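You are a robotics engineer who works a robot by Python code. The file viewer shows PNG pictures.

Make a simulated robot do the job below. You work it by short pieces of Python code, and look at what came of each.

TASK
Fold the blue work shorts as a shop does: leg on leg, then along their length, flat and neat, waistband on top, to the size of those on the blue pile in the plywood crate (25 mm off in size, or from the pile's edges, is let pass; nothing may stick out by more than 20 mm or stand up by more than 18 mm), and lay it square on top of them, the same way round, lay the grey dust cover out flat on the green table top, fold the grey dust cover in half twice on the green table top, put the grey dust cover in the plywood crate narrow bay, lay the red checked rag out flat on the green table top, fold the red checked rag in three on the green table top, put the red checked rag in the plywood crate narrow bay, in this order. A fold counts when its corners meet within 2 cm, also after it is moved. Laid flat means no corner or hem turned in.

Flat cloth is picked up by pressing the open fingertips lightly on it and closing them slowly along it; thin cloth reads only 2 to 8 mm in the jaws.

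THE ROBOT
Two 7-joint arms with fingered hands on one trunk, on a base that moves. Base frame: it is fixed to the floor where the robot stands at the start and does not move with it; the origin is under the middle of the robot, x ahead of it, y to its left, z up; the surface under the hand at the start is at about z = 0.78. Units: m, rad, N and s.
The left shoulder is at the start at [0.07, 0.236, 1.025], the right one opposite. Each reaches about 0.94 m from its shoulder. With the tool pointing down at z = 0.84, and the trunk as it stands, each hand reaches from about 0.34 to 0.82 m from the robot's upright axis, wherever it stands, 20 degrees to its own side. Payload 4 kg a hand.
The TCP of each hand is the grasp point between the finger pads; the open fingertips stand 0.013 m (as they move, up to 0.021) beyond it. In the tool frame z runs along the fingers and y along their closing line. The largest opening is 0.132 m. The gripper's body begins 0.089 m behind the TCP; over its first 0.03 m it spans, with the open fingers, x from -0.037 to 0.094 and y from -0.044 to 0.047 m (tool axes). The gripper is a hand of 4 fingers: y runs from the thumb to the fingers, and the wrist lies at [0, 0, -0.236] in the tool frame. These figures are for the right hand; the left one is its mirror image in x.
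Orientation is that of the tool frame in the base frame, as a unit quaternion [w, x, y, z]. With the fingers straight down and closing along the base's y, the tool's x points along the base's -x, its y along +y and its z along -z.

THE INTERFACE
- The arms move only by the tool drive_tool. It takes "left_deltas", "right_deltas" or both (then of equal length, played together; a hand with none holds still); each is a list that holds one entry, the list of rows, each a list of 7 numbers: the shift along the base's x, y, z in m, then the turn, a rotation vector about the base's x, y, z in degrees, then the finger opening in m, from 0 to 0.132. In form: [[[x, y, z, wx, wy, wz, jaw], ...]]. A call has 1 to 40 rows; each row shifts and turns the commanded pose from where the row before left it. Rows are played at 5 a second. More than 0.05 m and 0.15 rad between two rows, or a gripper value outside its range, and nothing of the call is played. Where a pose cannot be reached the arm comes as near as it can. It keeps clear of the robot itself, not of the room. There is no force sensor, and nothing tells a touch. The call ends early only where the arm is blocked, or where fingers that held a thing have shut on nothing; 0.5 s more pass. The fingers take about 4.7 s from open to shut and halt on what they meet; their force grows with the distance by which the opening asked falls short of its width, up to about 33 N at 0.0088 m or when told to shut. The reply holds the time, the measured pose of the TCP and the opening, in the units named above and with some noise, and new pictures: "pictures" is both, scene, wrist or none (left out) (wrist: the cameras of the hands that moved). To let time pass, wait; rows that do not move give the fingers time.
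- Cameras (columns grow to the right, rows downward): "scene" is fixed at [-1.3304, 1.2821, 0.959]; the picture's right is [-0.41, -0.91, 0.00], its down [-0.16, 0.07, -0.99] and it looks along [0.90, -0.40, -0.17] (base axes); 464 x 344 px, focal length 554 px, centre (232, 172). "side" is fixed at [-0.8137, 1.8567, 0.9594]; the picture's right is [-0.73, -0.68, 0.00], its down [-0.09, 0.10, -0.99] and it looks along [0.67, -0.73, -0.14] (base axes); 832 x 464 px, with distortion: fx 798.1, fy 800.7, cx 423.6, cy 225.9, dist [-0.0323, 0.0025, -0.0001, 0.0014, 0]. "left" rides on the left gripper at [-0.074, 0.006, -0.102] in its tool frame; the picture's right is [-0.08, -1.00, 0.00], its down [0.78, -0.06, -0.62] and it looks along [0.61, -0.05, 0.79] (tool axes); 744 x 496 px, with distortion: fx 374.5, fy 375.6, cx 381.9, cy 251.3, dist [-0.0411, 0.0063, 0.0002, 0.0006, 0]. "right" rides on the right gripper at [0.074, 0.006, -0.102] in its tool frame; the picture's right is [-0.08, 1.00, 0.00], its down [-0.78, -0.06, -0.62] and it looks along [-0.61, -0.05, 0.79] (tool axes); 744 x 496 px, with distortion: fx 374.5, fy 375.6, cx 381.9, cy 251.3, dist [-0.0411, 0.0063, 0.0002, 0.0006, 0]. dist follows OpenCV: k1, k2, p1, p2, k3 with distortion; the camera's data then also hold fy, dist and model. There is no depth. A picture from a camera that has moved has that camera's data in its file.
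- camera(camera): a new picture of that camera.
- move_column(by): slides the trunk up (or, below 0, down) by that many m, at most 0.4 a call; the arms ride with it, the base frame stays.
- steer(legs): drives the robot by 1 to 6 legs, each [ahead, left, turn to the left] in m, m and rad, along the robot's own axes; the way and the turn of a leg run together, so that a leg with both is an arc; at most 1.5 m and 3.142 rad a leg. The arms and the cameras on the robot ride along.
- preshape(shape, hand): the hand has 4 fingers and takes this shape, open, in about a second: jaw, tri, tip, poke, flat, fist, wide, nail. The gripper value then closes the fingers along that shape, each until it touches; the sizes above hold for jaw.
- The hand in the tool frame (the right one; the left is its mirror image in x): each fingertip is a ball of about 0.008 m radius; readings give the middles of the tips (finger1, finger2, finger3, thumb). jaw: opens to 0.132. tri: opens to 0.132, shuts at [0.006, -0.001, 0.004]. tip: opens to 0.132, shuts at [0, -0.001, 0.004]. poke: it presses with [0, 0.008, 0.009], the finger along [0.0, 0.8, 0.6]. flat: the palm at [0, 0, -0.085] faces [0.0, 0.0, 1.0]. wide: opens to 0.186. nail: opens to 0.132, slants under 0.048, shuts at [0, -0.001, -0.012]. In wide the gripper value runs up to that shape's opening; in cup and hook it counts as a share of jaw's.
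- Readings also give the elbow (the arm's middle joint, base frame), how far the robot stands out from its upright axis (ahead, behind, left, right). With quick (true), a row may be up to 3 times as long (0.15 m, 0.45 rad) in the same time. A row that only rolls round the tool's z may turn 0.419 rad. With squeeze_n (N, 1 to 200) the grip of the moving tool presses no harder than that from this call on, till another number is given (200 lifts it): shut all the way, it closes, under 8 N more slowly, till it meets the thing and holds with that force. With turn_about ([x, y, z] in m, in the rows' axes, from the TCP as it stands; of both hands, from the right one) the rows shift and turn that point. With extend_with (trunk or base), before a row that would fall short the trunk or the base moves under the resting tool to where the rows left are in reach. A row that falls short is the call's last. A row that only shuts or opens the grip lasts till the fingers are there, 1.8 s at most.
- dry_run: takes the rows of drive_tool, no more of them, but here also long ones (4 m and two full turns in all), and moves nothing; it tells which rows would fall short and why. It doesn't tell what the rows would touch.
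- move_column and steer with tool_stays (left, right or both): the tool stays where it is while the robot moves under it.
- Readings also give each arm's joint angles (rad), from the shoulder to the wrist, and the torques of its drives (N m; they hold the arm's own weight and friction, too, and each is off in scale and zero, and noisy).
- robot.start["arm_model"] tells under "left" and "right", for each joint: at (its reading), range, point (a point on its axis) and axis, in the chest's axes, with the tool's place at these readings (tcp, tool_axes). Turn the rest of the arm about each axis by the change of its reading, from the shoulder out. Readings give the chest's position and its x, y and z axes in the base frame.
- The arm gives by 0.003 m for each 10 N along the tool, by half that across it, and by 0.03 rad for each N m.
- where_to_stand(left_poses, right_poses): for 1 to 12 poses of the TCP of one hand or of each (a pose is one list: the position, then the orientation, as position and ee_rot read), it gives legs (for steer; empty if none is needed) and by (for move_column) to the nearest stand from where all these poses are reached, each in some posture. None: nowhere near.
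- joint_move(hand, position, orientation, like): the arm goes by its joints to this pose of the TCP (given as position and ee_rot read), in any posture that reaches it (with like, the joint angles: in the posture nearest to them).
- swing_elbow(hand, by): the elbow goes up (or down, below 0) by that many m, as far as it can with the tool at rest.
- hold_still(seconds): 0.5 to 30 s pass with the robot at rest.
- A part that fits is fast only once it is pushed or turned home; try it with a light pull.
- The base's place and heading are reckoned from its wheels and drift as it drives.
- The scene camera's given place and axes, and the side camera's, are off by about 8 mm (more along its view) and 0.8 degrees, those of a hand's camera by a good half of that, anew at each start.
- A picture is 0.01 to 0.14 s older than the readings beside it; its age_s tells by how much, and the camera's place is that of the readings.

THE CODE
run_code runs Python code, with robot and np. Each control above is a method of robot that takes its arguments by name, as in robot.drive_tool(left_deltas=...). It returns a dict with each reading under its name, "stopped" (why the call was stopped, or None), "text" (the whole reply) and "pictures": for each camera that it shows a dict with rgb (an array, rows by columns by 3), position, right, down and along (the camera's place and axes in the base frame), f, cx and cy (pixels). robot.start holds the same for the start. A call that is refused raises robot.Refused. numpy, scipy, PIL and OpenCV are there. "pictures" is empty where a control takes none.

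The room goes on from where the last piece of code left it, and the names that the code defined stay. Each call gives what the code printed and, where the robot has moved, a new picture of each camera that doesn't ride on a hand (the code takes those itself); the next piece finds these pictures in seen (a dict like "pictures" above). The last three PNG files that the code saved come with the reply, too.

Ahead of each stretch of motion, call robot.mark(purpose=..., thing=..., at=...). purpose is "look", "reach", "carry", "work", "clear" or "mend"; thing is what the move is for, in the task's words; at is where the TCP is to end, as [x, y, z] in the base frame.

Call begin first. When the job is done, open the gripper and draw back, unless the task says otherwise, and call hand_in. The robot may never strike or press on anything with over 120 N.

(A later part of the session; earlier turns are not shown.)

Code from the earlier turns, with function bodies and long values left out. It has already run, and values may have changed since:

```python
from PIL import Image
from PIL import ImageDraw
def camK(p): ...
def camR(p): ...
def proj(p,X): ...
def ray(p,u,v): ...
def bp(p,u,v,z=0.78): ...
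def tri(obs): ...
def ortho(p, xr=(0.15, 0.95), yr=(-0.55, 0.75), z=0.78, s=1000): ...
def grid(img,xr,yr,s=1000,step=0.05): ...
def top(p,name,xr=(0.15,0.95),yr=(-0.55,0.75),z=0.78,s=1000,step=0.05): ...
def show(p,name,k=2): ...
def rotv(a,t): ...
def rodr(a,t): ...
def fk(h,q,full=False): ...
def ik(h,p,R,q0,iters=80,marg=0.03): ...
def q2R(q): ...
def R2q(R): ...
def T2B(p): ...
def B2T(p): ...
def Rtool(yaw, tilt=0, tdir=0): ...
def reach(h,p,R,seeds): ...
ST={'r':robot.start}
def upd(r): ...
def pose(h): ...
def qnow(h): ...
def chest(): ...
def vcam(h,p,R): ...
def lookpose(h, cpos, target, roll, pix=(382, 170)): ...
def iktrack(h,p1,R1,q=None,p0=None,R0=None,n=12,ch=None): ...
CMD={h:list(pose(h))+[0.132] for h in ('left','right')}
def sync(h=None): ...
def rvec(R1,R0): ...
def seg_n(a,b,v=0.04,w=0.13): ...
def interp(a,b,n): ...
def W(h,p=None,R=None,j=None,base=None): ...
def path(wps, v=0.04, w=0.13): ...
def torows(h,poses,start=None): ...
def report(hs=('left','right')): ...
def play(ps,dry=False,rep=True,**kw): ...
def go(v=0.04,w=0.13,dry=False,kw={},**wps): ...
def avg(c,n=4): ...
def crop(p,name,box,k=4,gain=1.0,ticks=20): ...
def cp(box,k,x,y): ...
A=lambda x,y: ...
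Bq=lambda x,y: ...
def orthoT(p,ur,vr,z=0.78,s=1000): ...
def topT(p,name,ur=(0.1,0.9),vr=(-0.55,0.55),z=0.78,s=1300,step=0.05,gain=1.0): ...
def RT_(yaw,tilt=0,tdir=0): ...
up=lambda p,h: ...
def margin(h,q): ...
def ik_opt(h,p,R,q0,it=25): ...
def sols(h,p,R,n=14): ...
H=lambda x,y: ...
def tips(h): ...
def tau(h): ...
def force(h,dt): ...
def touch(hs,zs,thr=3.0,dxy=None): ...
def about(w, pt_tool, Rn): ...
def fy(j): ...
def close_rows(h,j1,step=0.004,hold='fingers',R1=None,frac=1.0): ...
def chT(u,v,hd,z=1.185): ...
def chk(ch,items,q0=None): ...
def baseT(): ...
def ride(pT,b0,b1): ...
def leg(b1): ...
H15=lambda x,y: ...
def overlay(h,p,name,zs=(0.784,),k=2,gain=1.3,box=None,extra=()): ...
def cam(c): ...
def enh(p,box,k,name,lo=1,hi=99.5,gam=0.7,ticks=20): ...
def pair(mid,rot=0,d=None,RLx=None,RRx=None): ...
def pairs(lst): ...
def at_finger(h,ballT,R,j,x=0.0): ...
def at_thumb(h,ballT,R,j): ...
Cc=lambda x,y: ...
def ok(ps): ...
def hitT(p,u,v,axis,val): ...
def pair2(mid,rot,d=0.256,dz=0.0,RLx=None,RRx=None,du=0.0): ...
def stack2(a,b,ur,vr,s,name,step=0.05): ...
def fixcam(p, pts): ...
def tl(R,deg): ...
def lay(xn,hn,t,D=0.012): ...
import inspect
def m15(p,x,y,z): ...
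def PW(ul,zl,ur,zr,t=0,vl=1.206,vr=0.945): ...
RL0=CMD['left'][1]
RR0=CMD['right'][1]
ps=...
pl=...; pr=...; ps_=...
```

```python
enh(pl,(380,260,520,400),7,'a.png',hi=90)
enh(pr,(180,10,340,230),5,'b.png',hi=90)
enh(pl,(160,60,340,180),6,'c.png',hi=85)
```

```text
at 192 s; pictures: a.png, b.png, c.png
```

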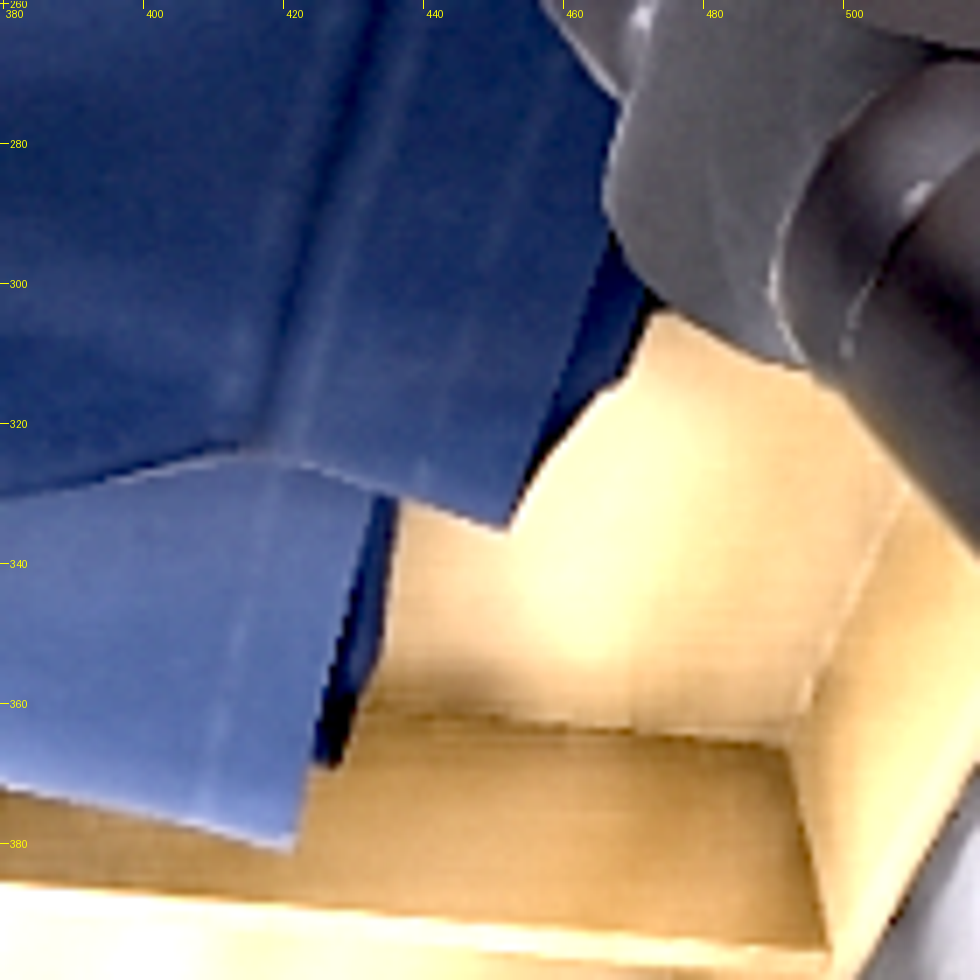

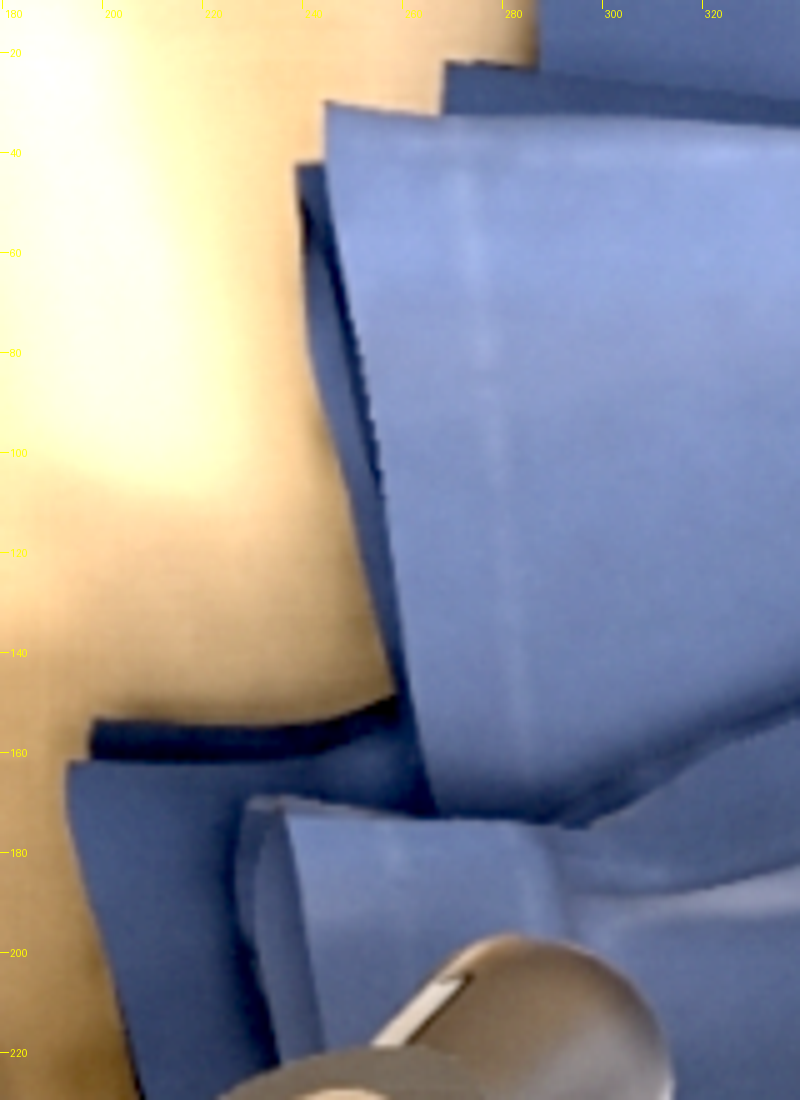

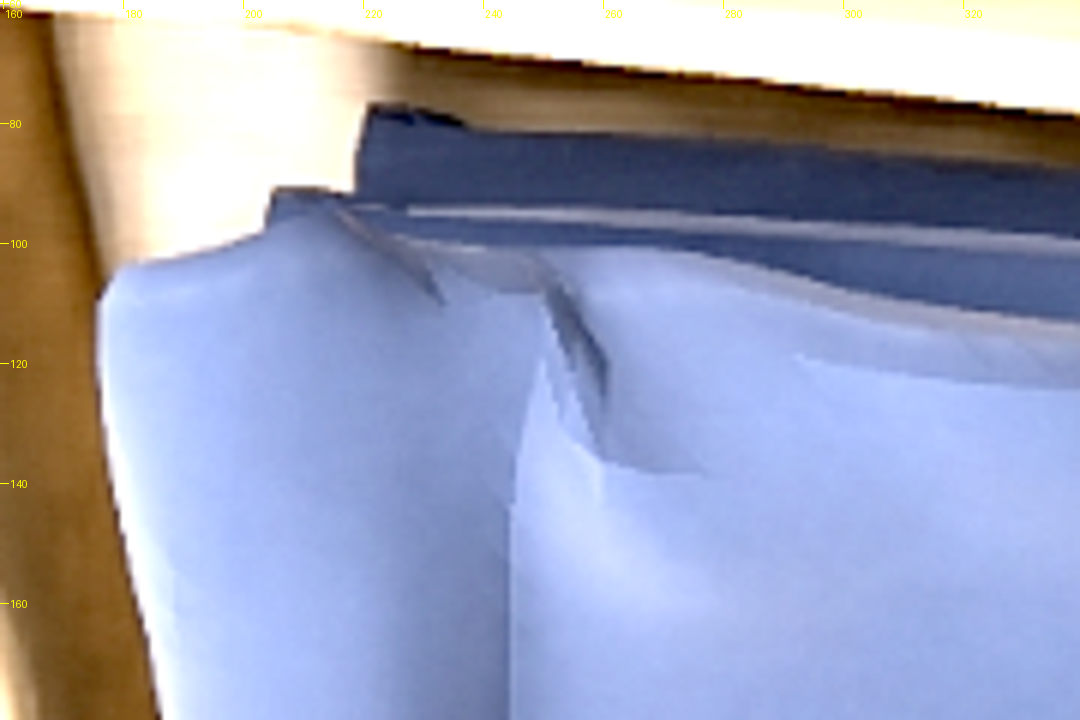

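```python
def tt(name,a,b,pa=None,pb=None):
    X,e=tri([(pa or pl,*a),(pb or pr,*b)]); print(name,np.round(B2T(X),3),e); return X
wR=tt('waist R',(452,335.5),(237,172.5))
hm=tt('hem top',(421.5,381.5),(244.5,29.5))
hm2=tt('hem low',(428,369.5),(238.5,42.5))
wL=tt('waist L',H15(783,201),H15(392,511))
fl=tt('fold L top',H15(270,160),H15(716,547))
fr=tt('fold R',H15(365,524),H15(866,160))
print('crate corner', tt('crate near-left',H15(177,68),H15(762,530)))
for z in (0.82,0.83,0.84): print(z,m15(pl,783,201,z),m15(pr,392,511,z))
topT(pr,'a.png',(0.42,0.86),(0.84,1.28),0.828,2000,0.05,1.6)
topT(pl,'b.png',(0.42,0.86),(0.84,1.28),0.828,2000,0.05,1.6)
# side picture with height marks
im=Image.fromarray(np.clip(ps_['rgb']*1.5,0,255).astype(np.uint8)).resize((832*5,464*5),Image.BICUBIC); d=ImageDraw.Draw(im)
def mk(X,c):
    u,v=(proj(ps_,X)+.5)*5; d.ellipse([u-3,v-3,u+3,v+3],fill=c)
for X in (wR,hm,wL,fl,fr): mk(X,(255,0,0))
for uv in [(0.46,1.238),(0.46,0.65),(0.818,0.65),(0.818,1.238)]: mk(T2B([*uv,0.823]),(0,255,0))
im.crop((0,150*5,400*5,260*5)).save('c.png')
```

```text
waist R [0.722 1.    0.84 ] [array([1.6, 0.6]), array([ 2.4, -0.3])]
hem top [0.703 0.912 0.835] [array([1.3, 0.4]), array([2.7, 0. ])]
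hem low [0.711 0.92  0.825] [array([1.6, 0.5]), array([ 3.3, -0. ])]
waist L [0.737 1.199 0.826] [array([3. , 0.7]), array([ 2. , -0.5])]
fold L top [0.511 1.209 0.851] [array([-0.3,  0. ]), array([-0.2, -0.1])]
fold R [0.499 0.946 0.838] [array([-4.9,  1.7]), array([-8.2, -1.4])]
crate near-left [0.459 1.236 0.817] [array([0., 0.]), array([ 0., -0.])]
crate corner [0.2084 1.3016 0.8169]
0.82 [0.736 1.198 0.82 ] [0.741 1.207 0.82 ]
0.83 [0.733 1.201 0.83 ] [0.737 1.195 0.83 ]
0.84 [0.729 1.205 0.84 ] [0.733 1.183 0.84 ]
at 192 s; pictures: a.png, b.png, c.png
```

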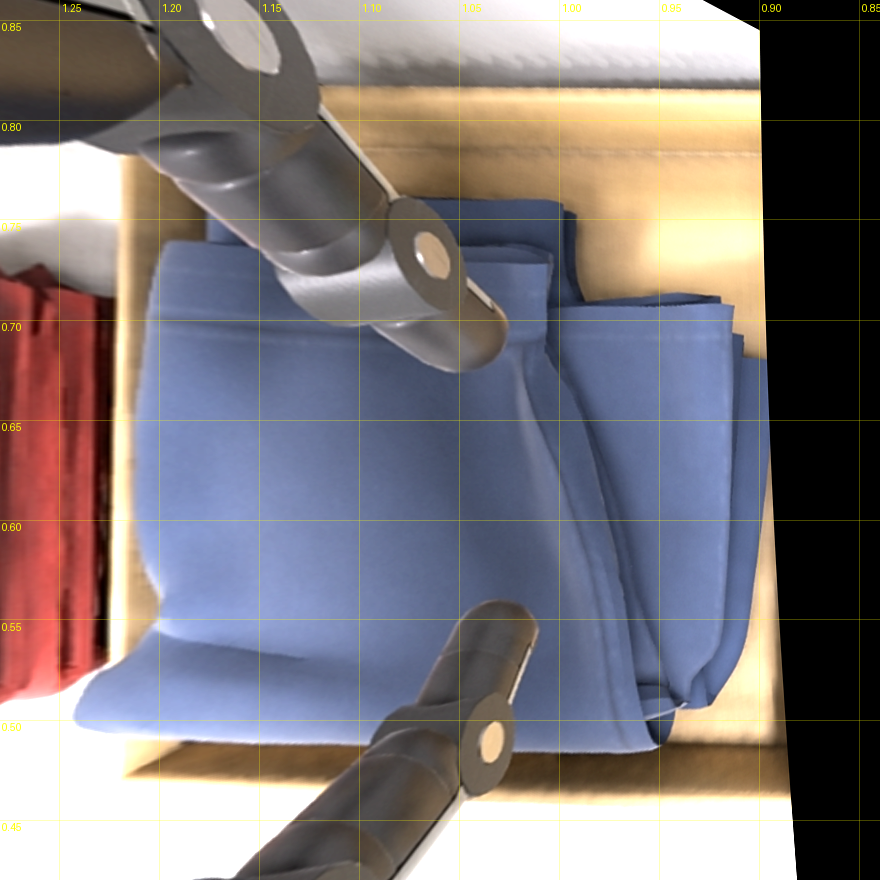

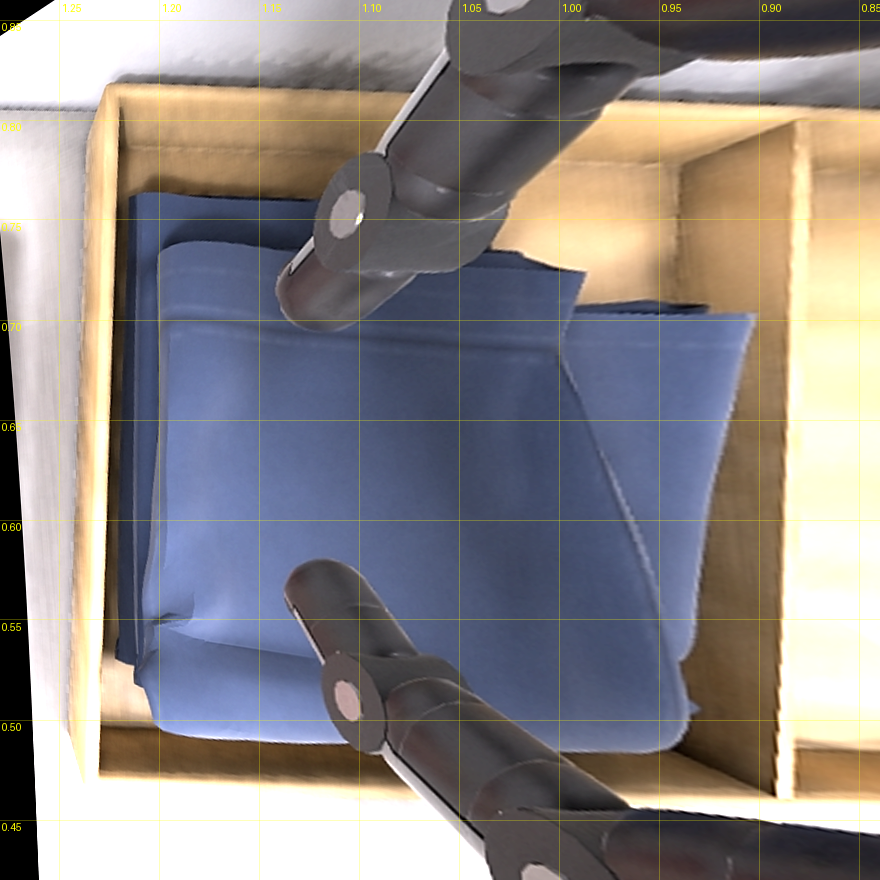

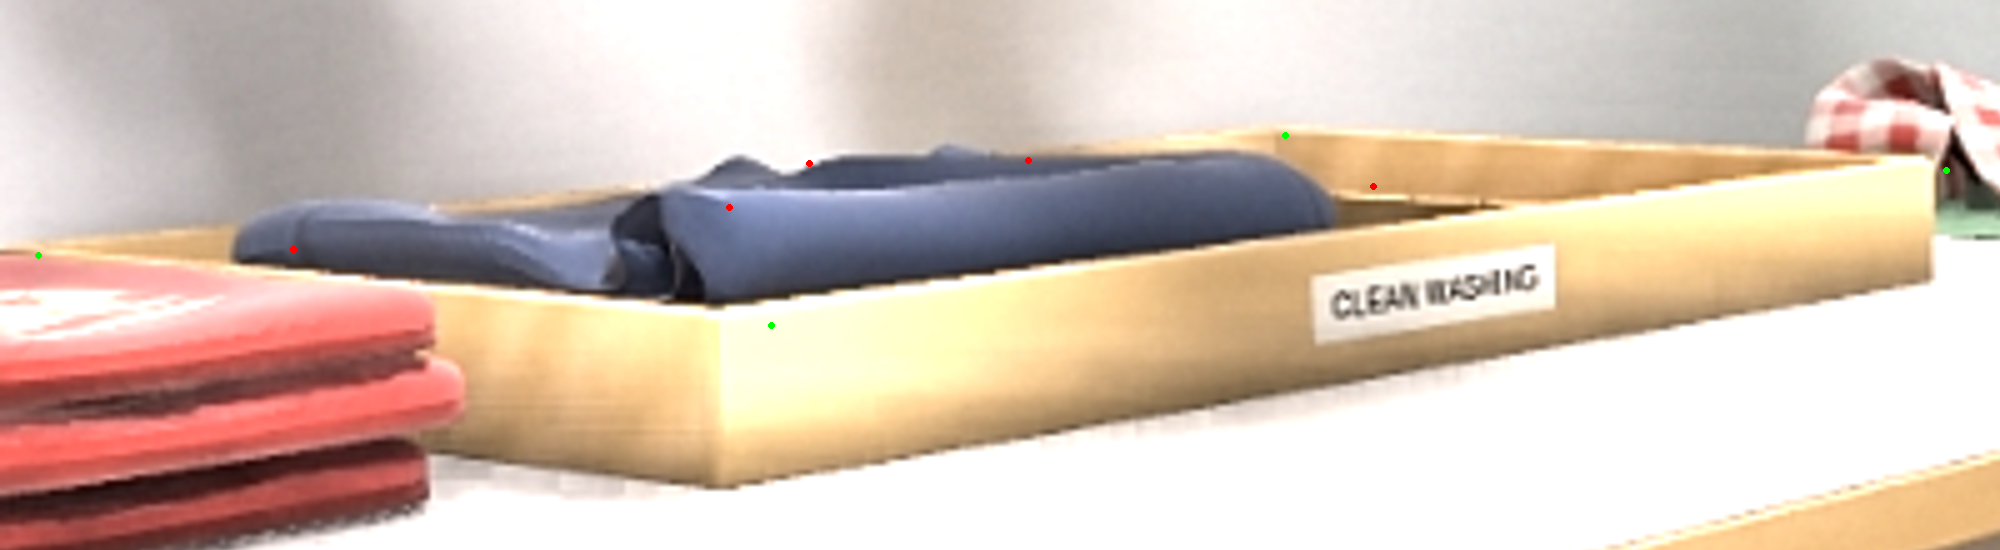

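```python
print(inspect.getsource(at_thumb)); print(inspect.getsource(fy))
Rp=rodr(T2B([1,0,0]),np.radians(38))@RT_(104)
print('z axis T',B2T(Rp[:,2]),'y',B2T(Rp[:,1]),'x',B2T(Rp[:,0]))
w1=at_thumb('right',[0.735,0.965,0.875],Rp,0.04)
w2=at_thumb('right',[0.734,0.975,0.835],Rp,0.04)
ps=path(dict(right=[w1,w2]),v=[0.03,0.012],w=0.14)
print(len(ps['right']),B2T(w2[0]))
print(ok(ps))
print(np.round([B2T(t) for t in tips('right')],3))
```

```text
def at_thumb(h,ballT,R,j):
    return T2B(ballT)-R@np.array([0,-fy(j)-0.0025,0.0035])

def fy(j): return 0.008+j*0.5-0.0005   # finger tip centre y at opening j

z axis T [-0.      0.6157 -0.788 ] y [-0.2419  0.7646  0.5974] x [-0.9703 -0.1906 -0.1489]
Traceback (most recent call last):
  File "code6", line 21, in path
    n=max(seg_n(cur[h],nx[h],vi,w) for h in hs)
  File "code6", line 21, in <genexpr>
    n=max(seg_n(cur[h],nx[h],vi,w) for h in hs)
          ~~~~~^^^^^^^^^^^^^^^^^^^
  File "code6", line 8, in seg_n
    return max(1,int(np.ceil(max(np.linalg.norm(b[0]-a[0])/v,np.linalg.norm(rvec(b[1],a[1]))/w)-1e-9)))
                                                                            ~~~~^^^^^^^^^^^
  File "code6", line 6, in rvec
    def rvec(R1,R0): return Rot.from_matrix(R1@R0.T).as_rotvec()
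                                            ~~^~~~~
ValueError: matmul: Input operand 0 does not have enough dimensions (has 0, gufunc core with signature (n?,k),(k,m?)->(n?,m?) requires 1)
at 192 s; pictures: none, as the robot has not moved
```

```python
print(ST['r']['right_fingertips'],ST['r']['right_gripper_width'])
def TH(h,b,R,j): return (at_thumb(h,b,R,j),R,j)
def FI(h,b,R,j): return (at_finger(h,b,R,j),R,j)
w1=TH('right',[0.735,0.960,0.88],Rp,0.04)
w2=TH('right',[0.735,0.972,0.842],Rp,0.04)
ps=path(dict(right=[w1,w2]),v=[0.03,0.014],w=0.14)
print(len(ps['right']),B2T(w2[0]))
robot.mark(purpose="reach",thing="blue work shorts",at=list(TH('right',[0.727,1.01,0.815],Rp,0.04)[0]))
if ok(ps):
    play(ps)
    print(np.round([B2T(t) for t in tips('right')],3))
    pl=avg('left',3); pr=avg('right',3); ps_=avg('side',3)
    overlay('right',pr,'b.png',zs=(0.803,0.83),k=2,gain=1.5); show(pl,'a.png',1.5); enh(ps_,(0,80,360,260),4,'c.png',hi=80)
```

```text
[[0.0228, 0.1024, -0.0121], [-0.0002, 0.0329, 0.0046], [-0.0233, 0.1019, -0.0111], [-0.0002, -0.0342, 0.0038]] 0.0484
15 [0.7277 0.9928 0.8627]
every row is in reach
right fingertips at the last pose, as now bent (base frame): [[0.46, 1.172, 0.93], [0.506, 1.142, 0.878], [0.502, 1.189, 0.936], [0.532, 1.094, 0.839]]
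right pos [0.5193 1.1151 0.8631] T [0.7277 0.9917 0.8631] err [ 0.2 -1.   0.4] roterr [-0.3  0.1 -0.1] jaw 0.0401 q [ 1.3   0.23 -1.68  0.58 -1.    0.61  0.18] elbowT [0.44 0.78 1.22]
t 196.6 base [-0.1609, 1.0597, 0.172] chest [-0.1571, 1.0639, 1.3114]
[[0.681 1.059 0.93 ]
 [0.722 1.016 0.876]
 [0.726 1.068 0.936]
 [0.735 0.971 0.843]]
at 197 s; pictures: scene, side, b.png, a.png, c.png
```

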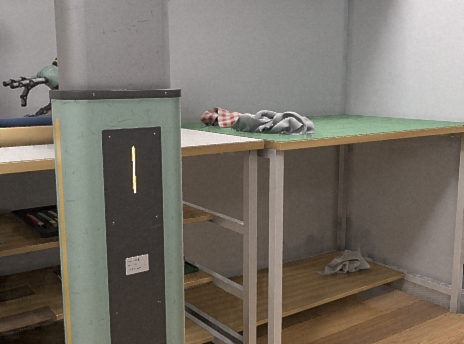

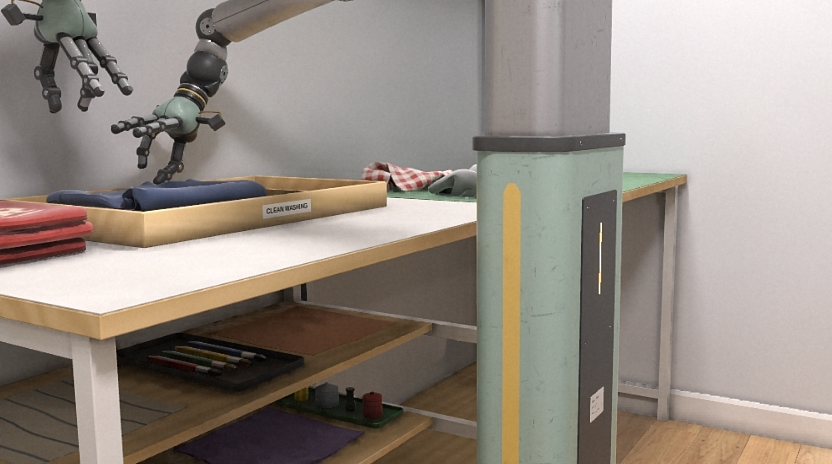

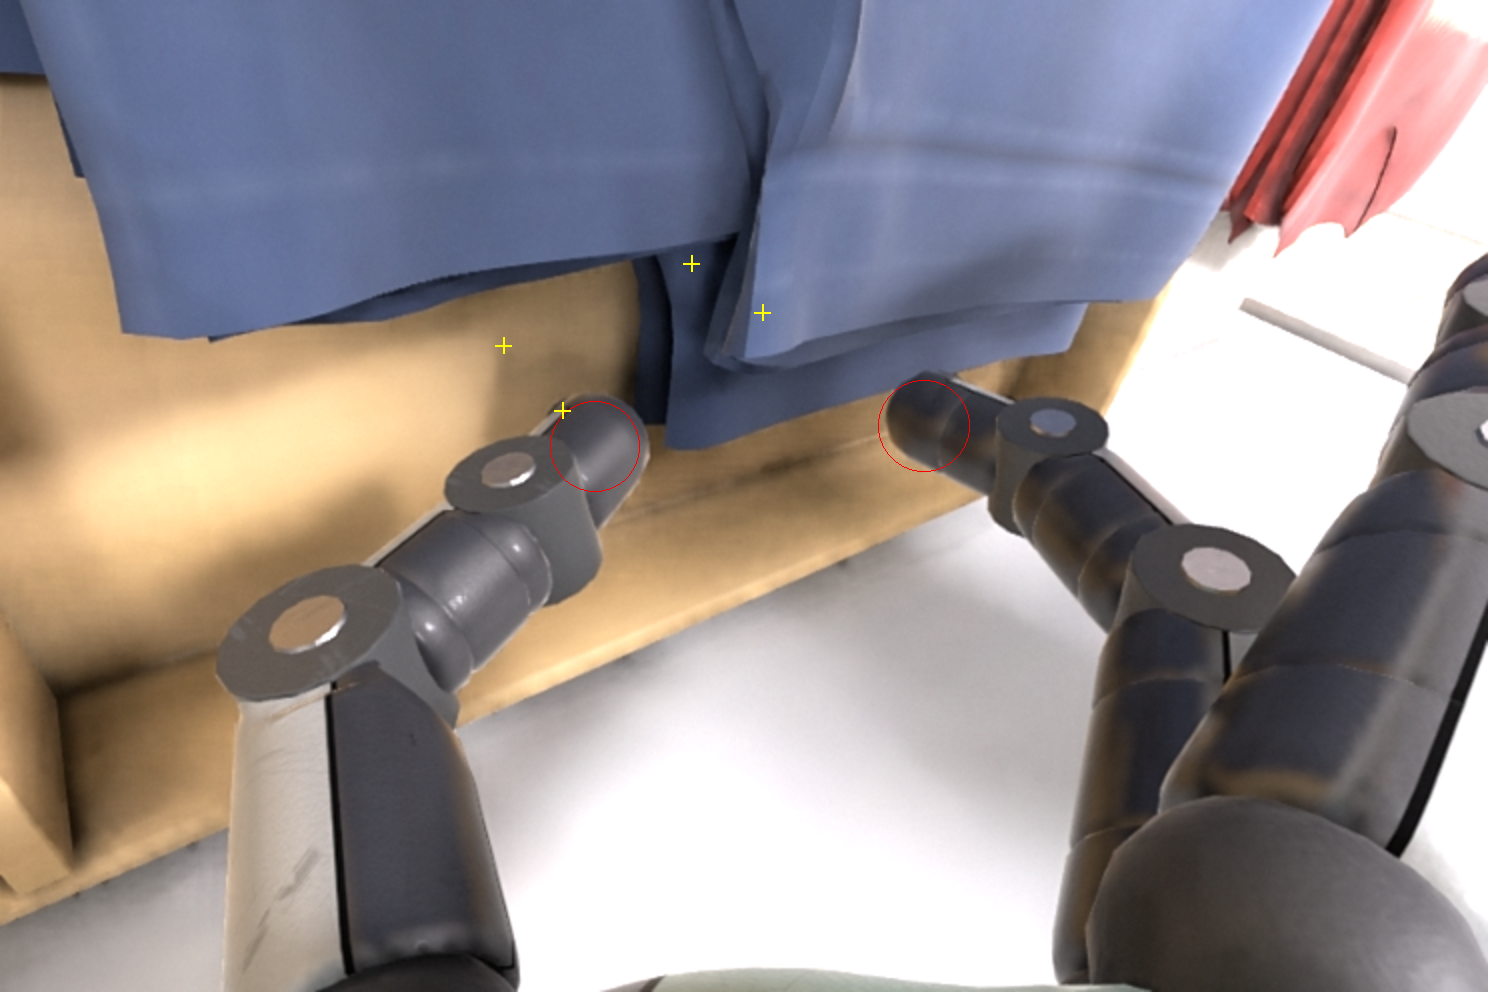

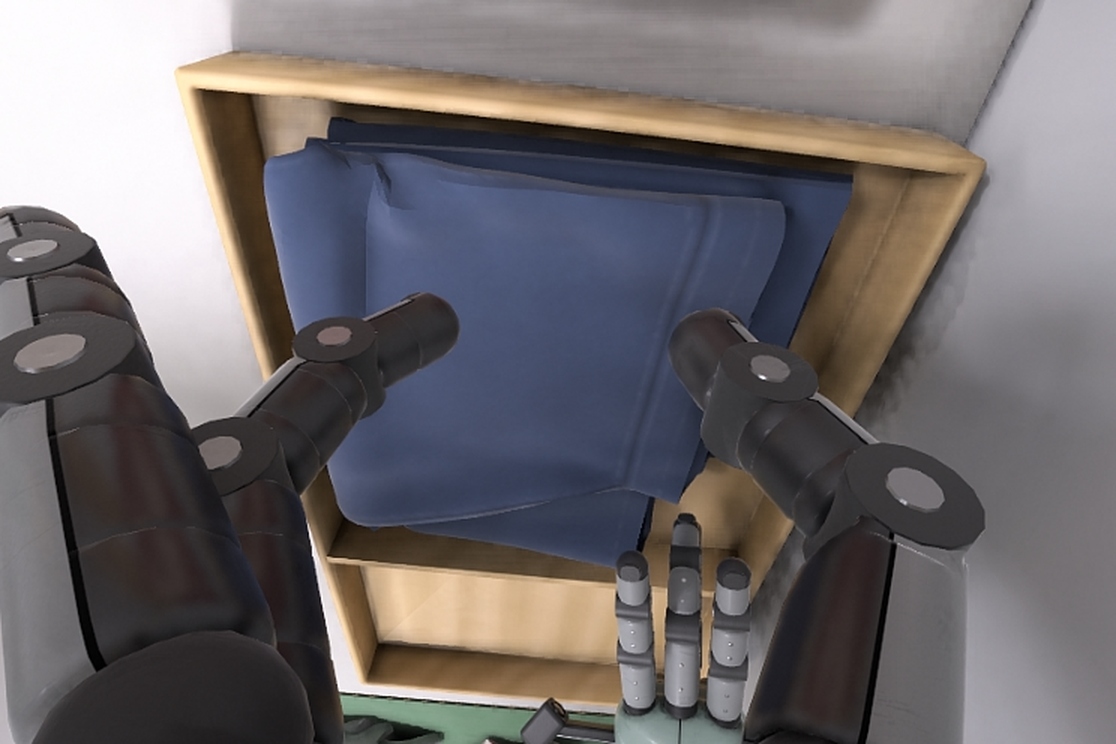

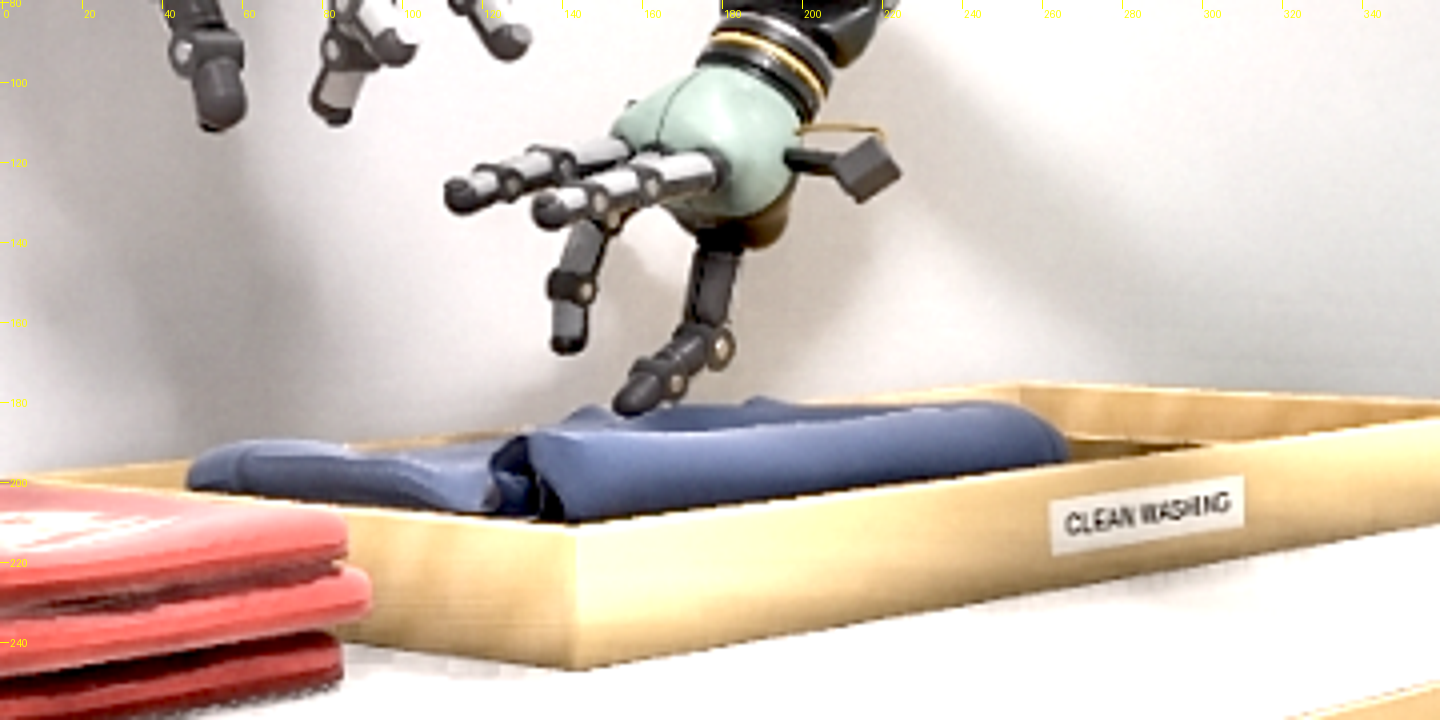

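```python
tt('top corner',(452,335.5),H(746,361))
tt('hem corner',(421.5,381.5),H(122,332))
print('pile corner',[np.round(B2T(bp(pr,*H(668,447),z)),3) for z in (0.80,0.803,0.81)])
for z in (0.815,0.825,0.835): print(z,'lower corner',np.round(B2T(bp(pr,*H(706,352),z)),3),'hem edge',np.round(B2T(bp(pr,*H(735,235),z)),3),np.round(B2T(bp(pr,*H(600,260),z)),3))
enh(pr,(280,60,480,240),6,'a.png',hi=80)
```

```text
top corner [0.722 1.002 0.842] [array([1.9, 1.1]), array([-0.1, -5.6])]
hem corner [0.704 0.913 0.837] [array([1.4, 0.8]), array([-1.5, -8.2])]
pile corner [array([0.775, 1.017, 0.8  ]), array([0.772, 1.015, 0.803]), array([0.766, 1.01 , 0.81 ])]
0.815 lower corner [0.738 1.014 0.815] hem edge [0.711 1.018 0.815] [0.714 0.986 0.815]
0.825 lower corner [0.732 1.006 0.825] hem edge [0.707 1.01  0.825] [0.709 0.981 0.825]
0.835 lower corner [0.725 0.999 0.835] hem edge [0.703 1.002 0.835] [0.705 0.975 0.835]
at 197 s; pictures: a.png
```

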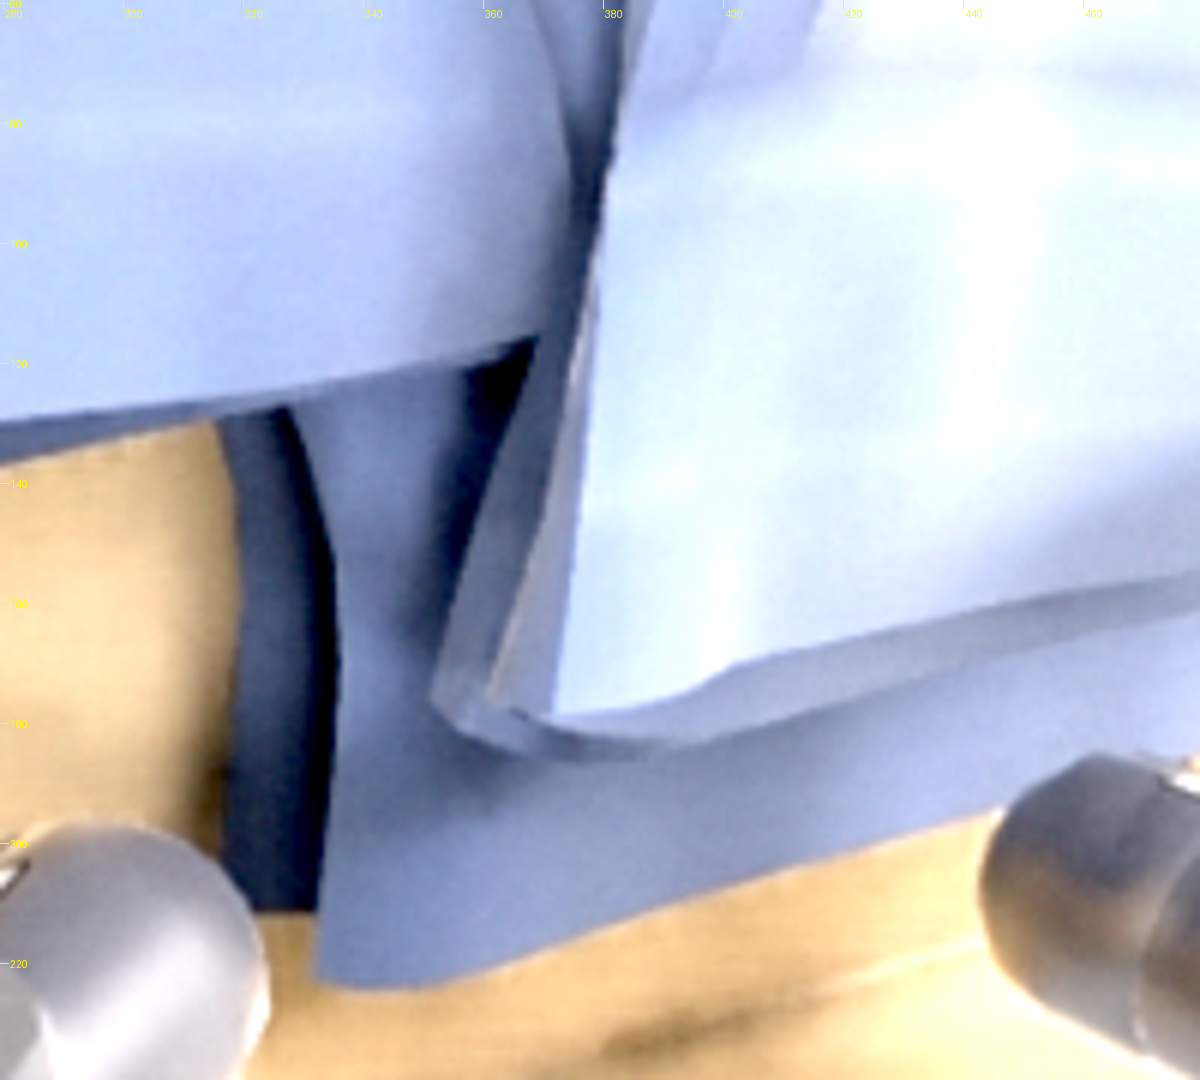

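```python
wA=TH('right',[0.726,0.983,0.818],Rp,0.04); wB=TH('right',[0.721,1.013,0.816],Rp,0.04)
wC=TH('right',[0.719,1.020,0.826],Rp,0.022); wD=(at_thumb('right',[0.717,1.022,0.831],Rp,0.010),Rp,0.0)
t0=tau('right')
ps=path(dict(right=[wA,wB]),v=[0.01,0.008])
if ok(ps):
    play(ps); print(np.round(force('right',tau('right')-t0),1))
    print(np.round([B2T(t) for t in tips('right')],3))
    pr=avg('right',3); enh(pr,(220,60,520,300),4,'a.png',hi=80)
```

```text
every row is in reach
right fingertips at the last pose, as now bent (base frame): [[0.438, 1.209, 0.904], [0.486, 1.176, 0.849], [0.48, 1.226, 0.91], [0.508, 1.134, 0.816]]
right pos [0.4995 1.1503 0.8431] T [0.7152 1.0301 0.8431] err [ 2.2 -3.3  6.4] roterr [-0.7 -0.4 -0.2] jaw 0.0387 q [ 1.25  0.2  -1.63  0.63 -0.96  0.5   0.22] elbowT [0.44 0.79 1.2 ]
t 198.4 base [-0.1609, 1.0596, 0.172] chest [-0.1591, 1.0632, 1.3116]
[ 1.7 -3.9  9.8]
[[0.668 1.098 0.909]
 [0.709 1.054 0.856]
 [0.713 1.107 0.915]
 [0.721 1.011 0.825]]
at 198 s; pictures: scene, side, a.png
```

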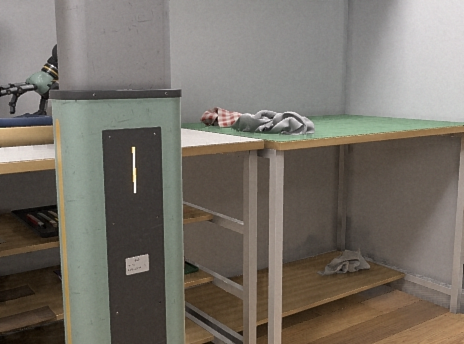

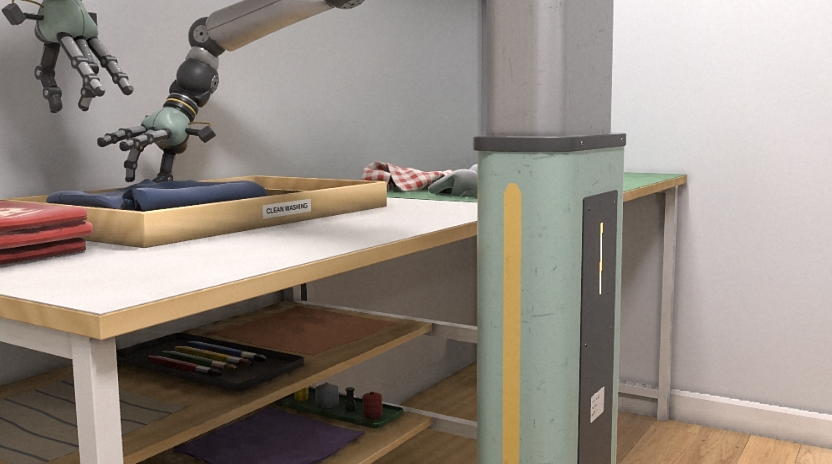

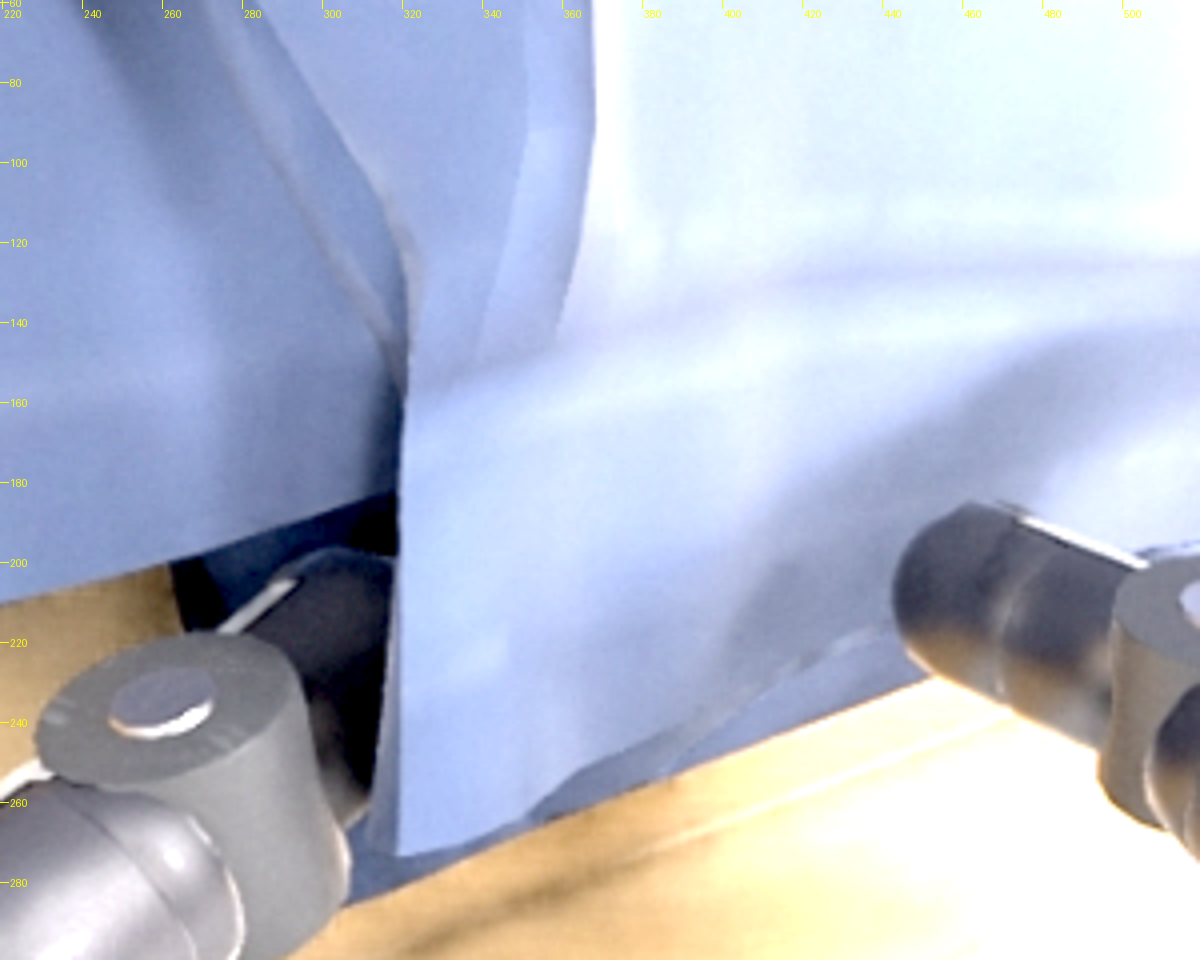

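```python
robot.mark(purpose="work",thing="blue work shorts",at=list(at_thumb('right',[0.757,1.03,0.834],Rp,0.01)))
w0=TH('right',[0.720,1.014,0.826],Rp,0.036)
wC=TH('right',[0.719,1.020,0.829],Rp,0.022); wD=(at_thumb('right',[0.717,1.023,0.834],Rp,0.010),Rp,0.0)
ps=path(dict(right=[w0,wC,wD,wD,wD]),v=[0.005,0.003,0.002,0.01,0.01])
print(len(ps['right']))
play(ps); print(np.round(force('right',tau('right')-t0),1))
print(np.round([B2T(t) for t in tips('right')],3))
pr=avg('right',3); enh(pr,(220,60,520,300),4,'a.png',hi=80); pl=avg('left',3); show(pl,'b.png',1.5)
```

```text
7
right pos [0.4968 1.151  0.8456] T [0.7127 1.0313 0.8456] err [-0.5 -1.1 -0.1] roterr [-0.1  0.1  0. ] jaw 0.0155 q [ 1.24  0.22 -1.6   0.67 -0.97  0.49  0.22] elbowT [0.44 0.78 1.2 ]
t 200.3 base [-0.1609, 1.0597, 0.172] chest [-0.1572, 1.0641, 1.3113]
[ 0.4 -0.3 -1.1]
[[0.67  1.09  0.889]
 [0.711 1.037 0.85 ]
 [0.715 1.1   0.896]
 [0.716 1.022 0.838]]
at 200 s; pictures: scene, side, a.png, b.png
```

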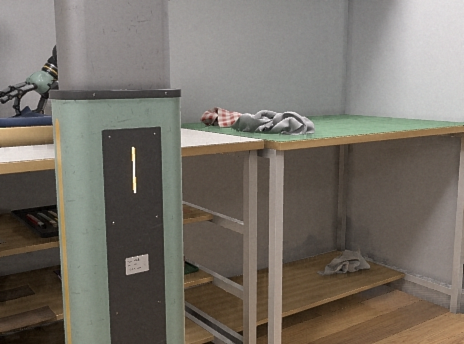

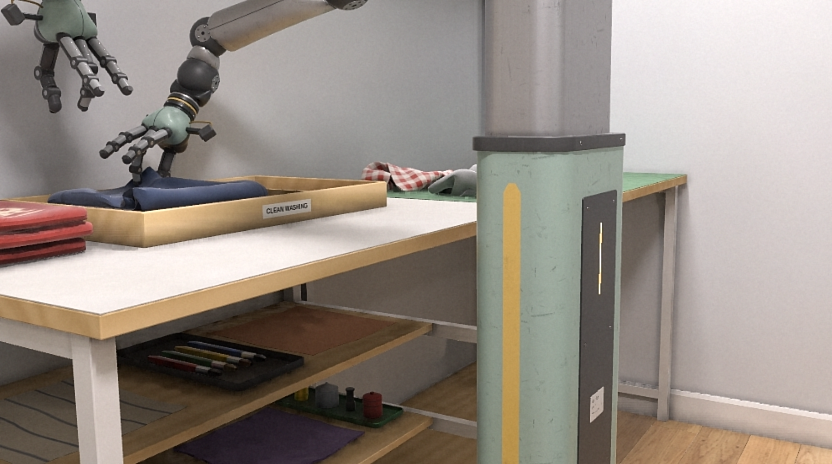

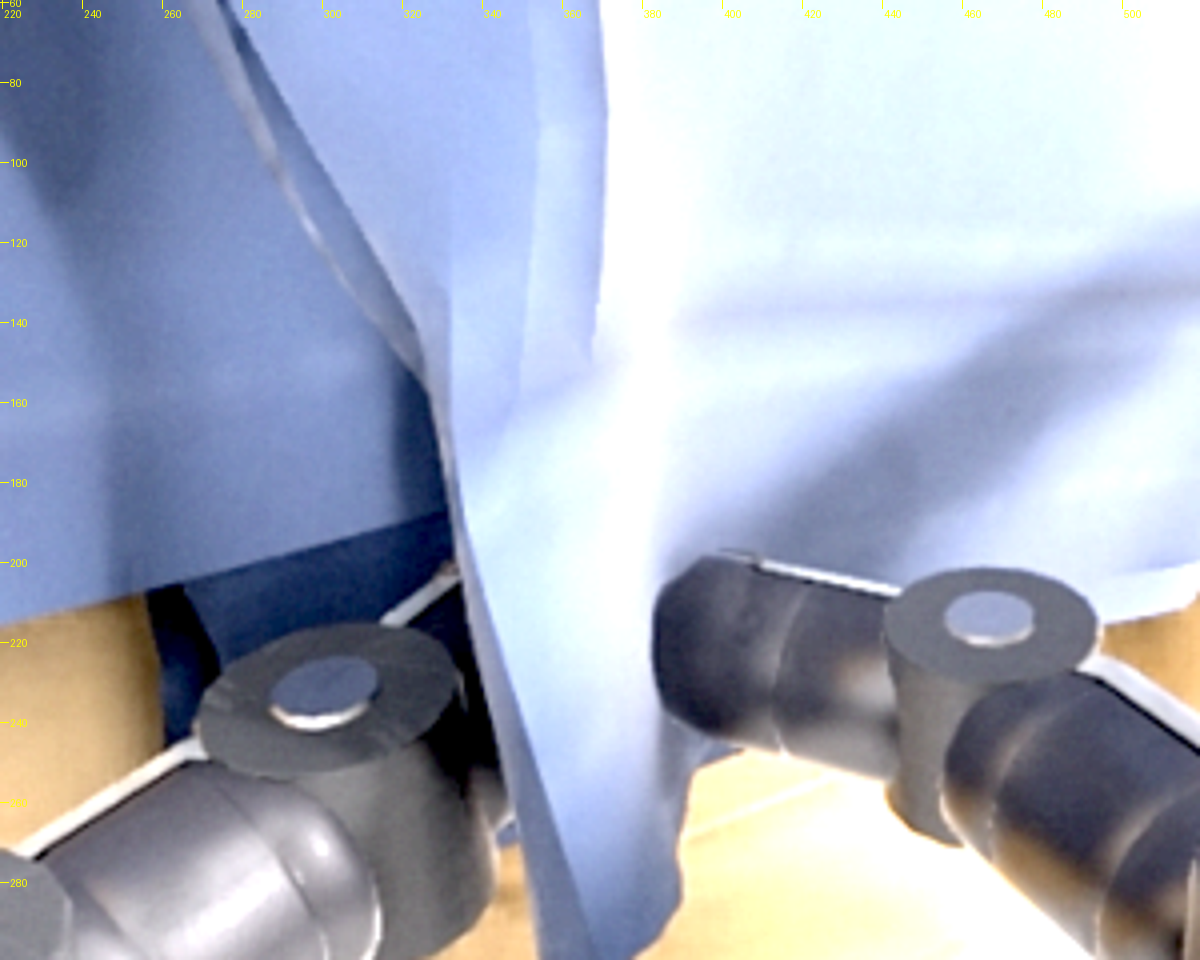

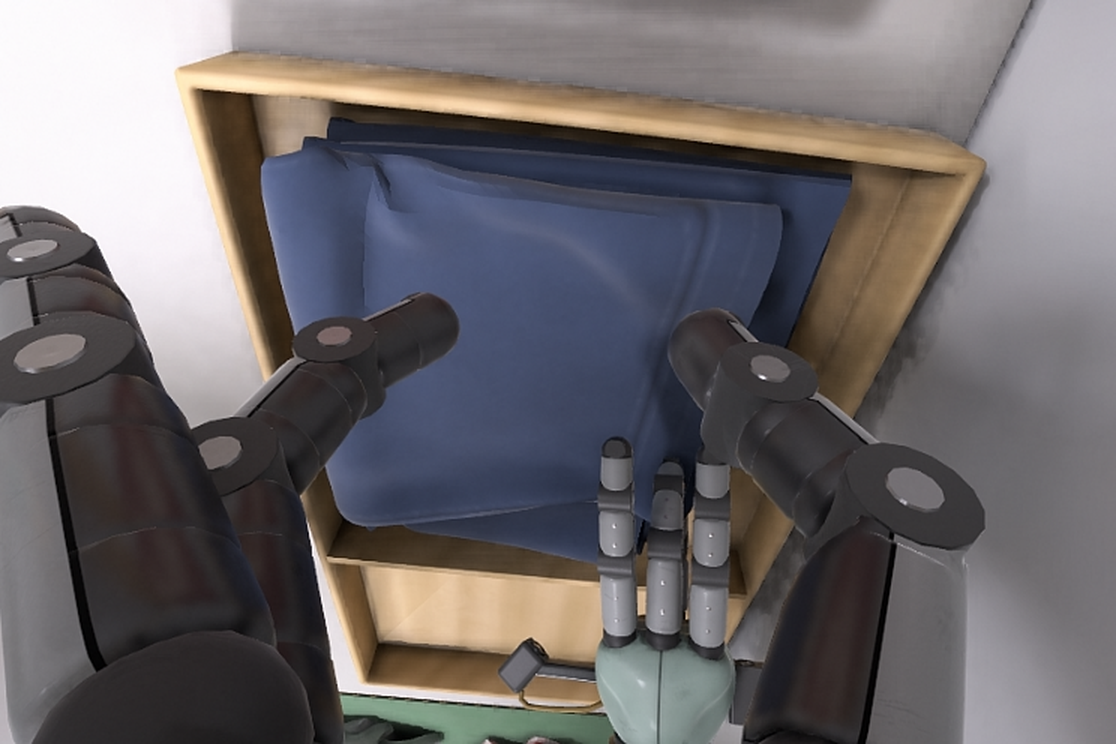

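```python
p0=CMD['right'][0].copy()
ps=path(dict(right=[(p0+T2B([0.042,0.010,0.0]),Rp,0)]),v=0.006)
if ok(ps):
    play(ps); print(np.round(force('right',tau('right')-t0),1))
    pr=avg('right',3); show(pr,'a.png',1.5); pl=avg('left',3); topT(pl,'b.png',(0.42,0.86),(0.84,1.28),0.832,2000,0.05,1.6)
    ps_=avg('side',3); enh(ps_,(0,120,300,260),4,'c.png',hi=80)
```

```text
every row is in reach
right fingertips at the last pose, as now bent (base frame): [[0.484, 1.22, 0.888], [0.534, 1.175, 0.85], [0.526, 1.237, 0.896], [0.541, 1.162, 0.838]]
right pos [0.5369 1.1697 0.8456] T [0.7557 1.0418 0.8456] err [ 0.4 -0.4 -0.1] roterr [ 0.   0.1 -0.2] jaw 0.0148 q [ 1.28 -0.04 -2.17  0.24 -0.56  1.    0.6 ] elbowT [0.44 0.87 1.19]
t 203.1 base [-0.1609, 1.0597, 0.172] chest [-0.1572, 1.0645, 1.3108]
[-6.  -0.4  2.9]
at 203 s; pictures: scene, side, a.png, b.png, c.png
```

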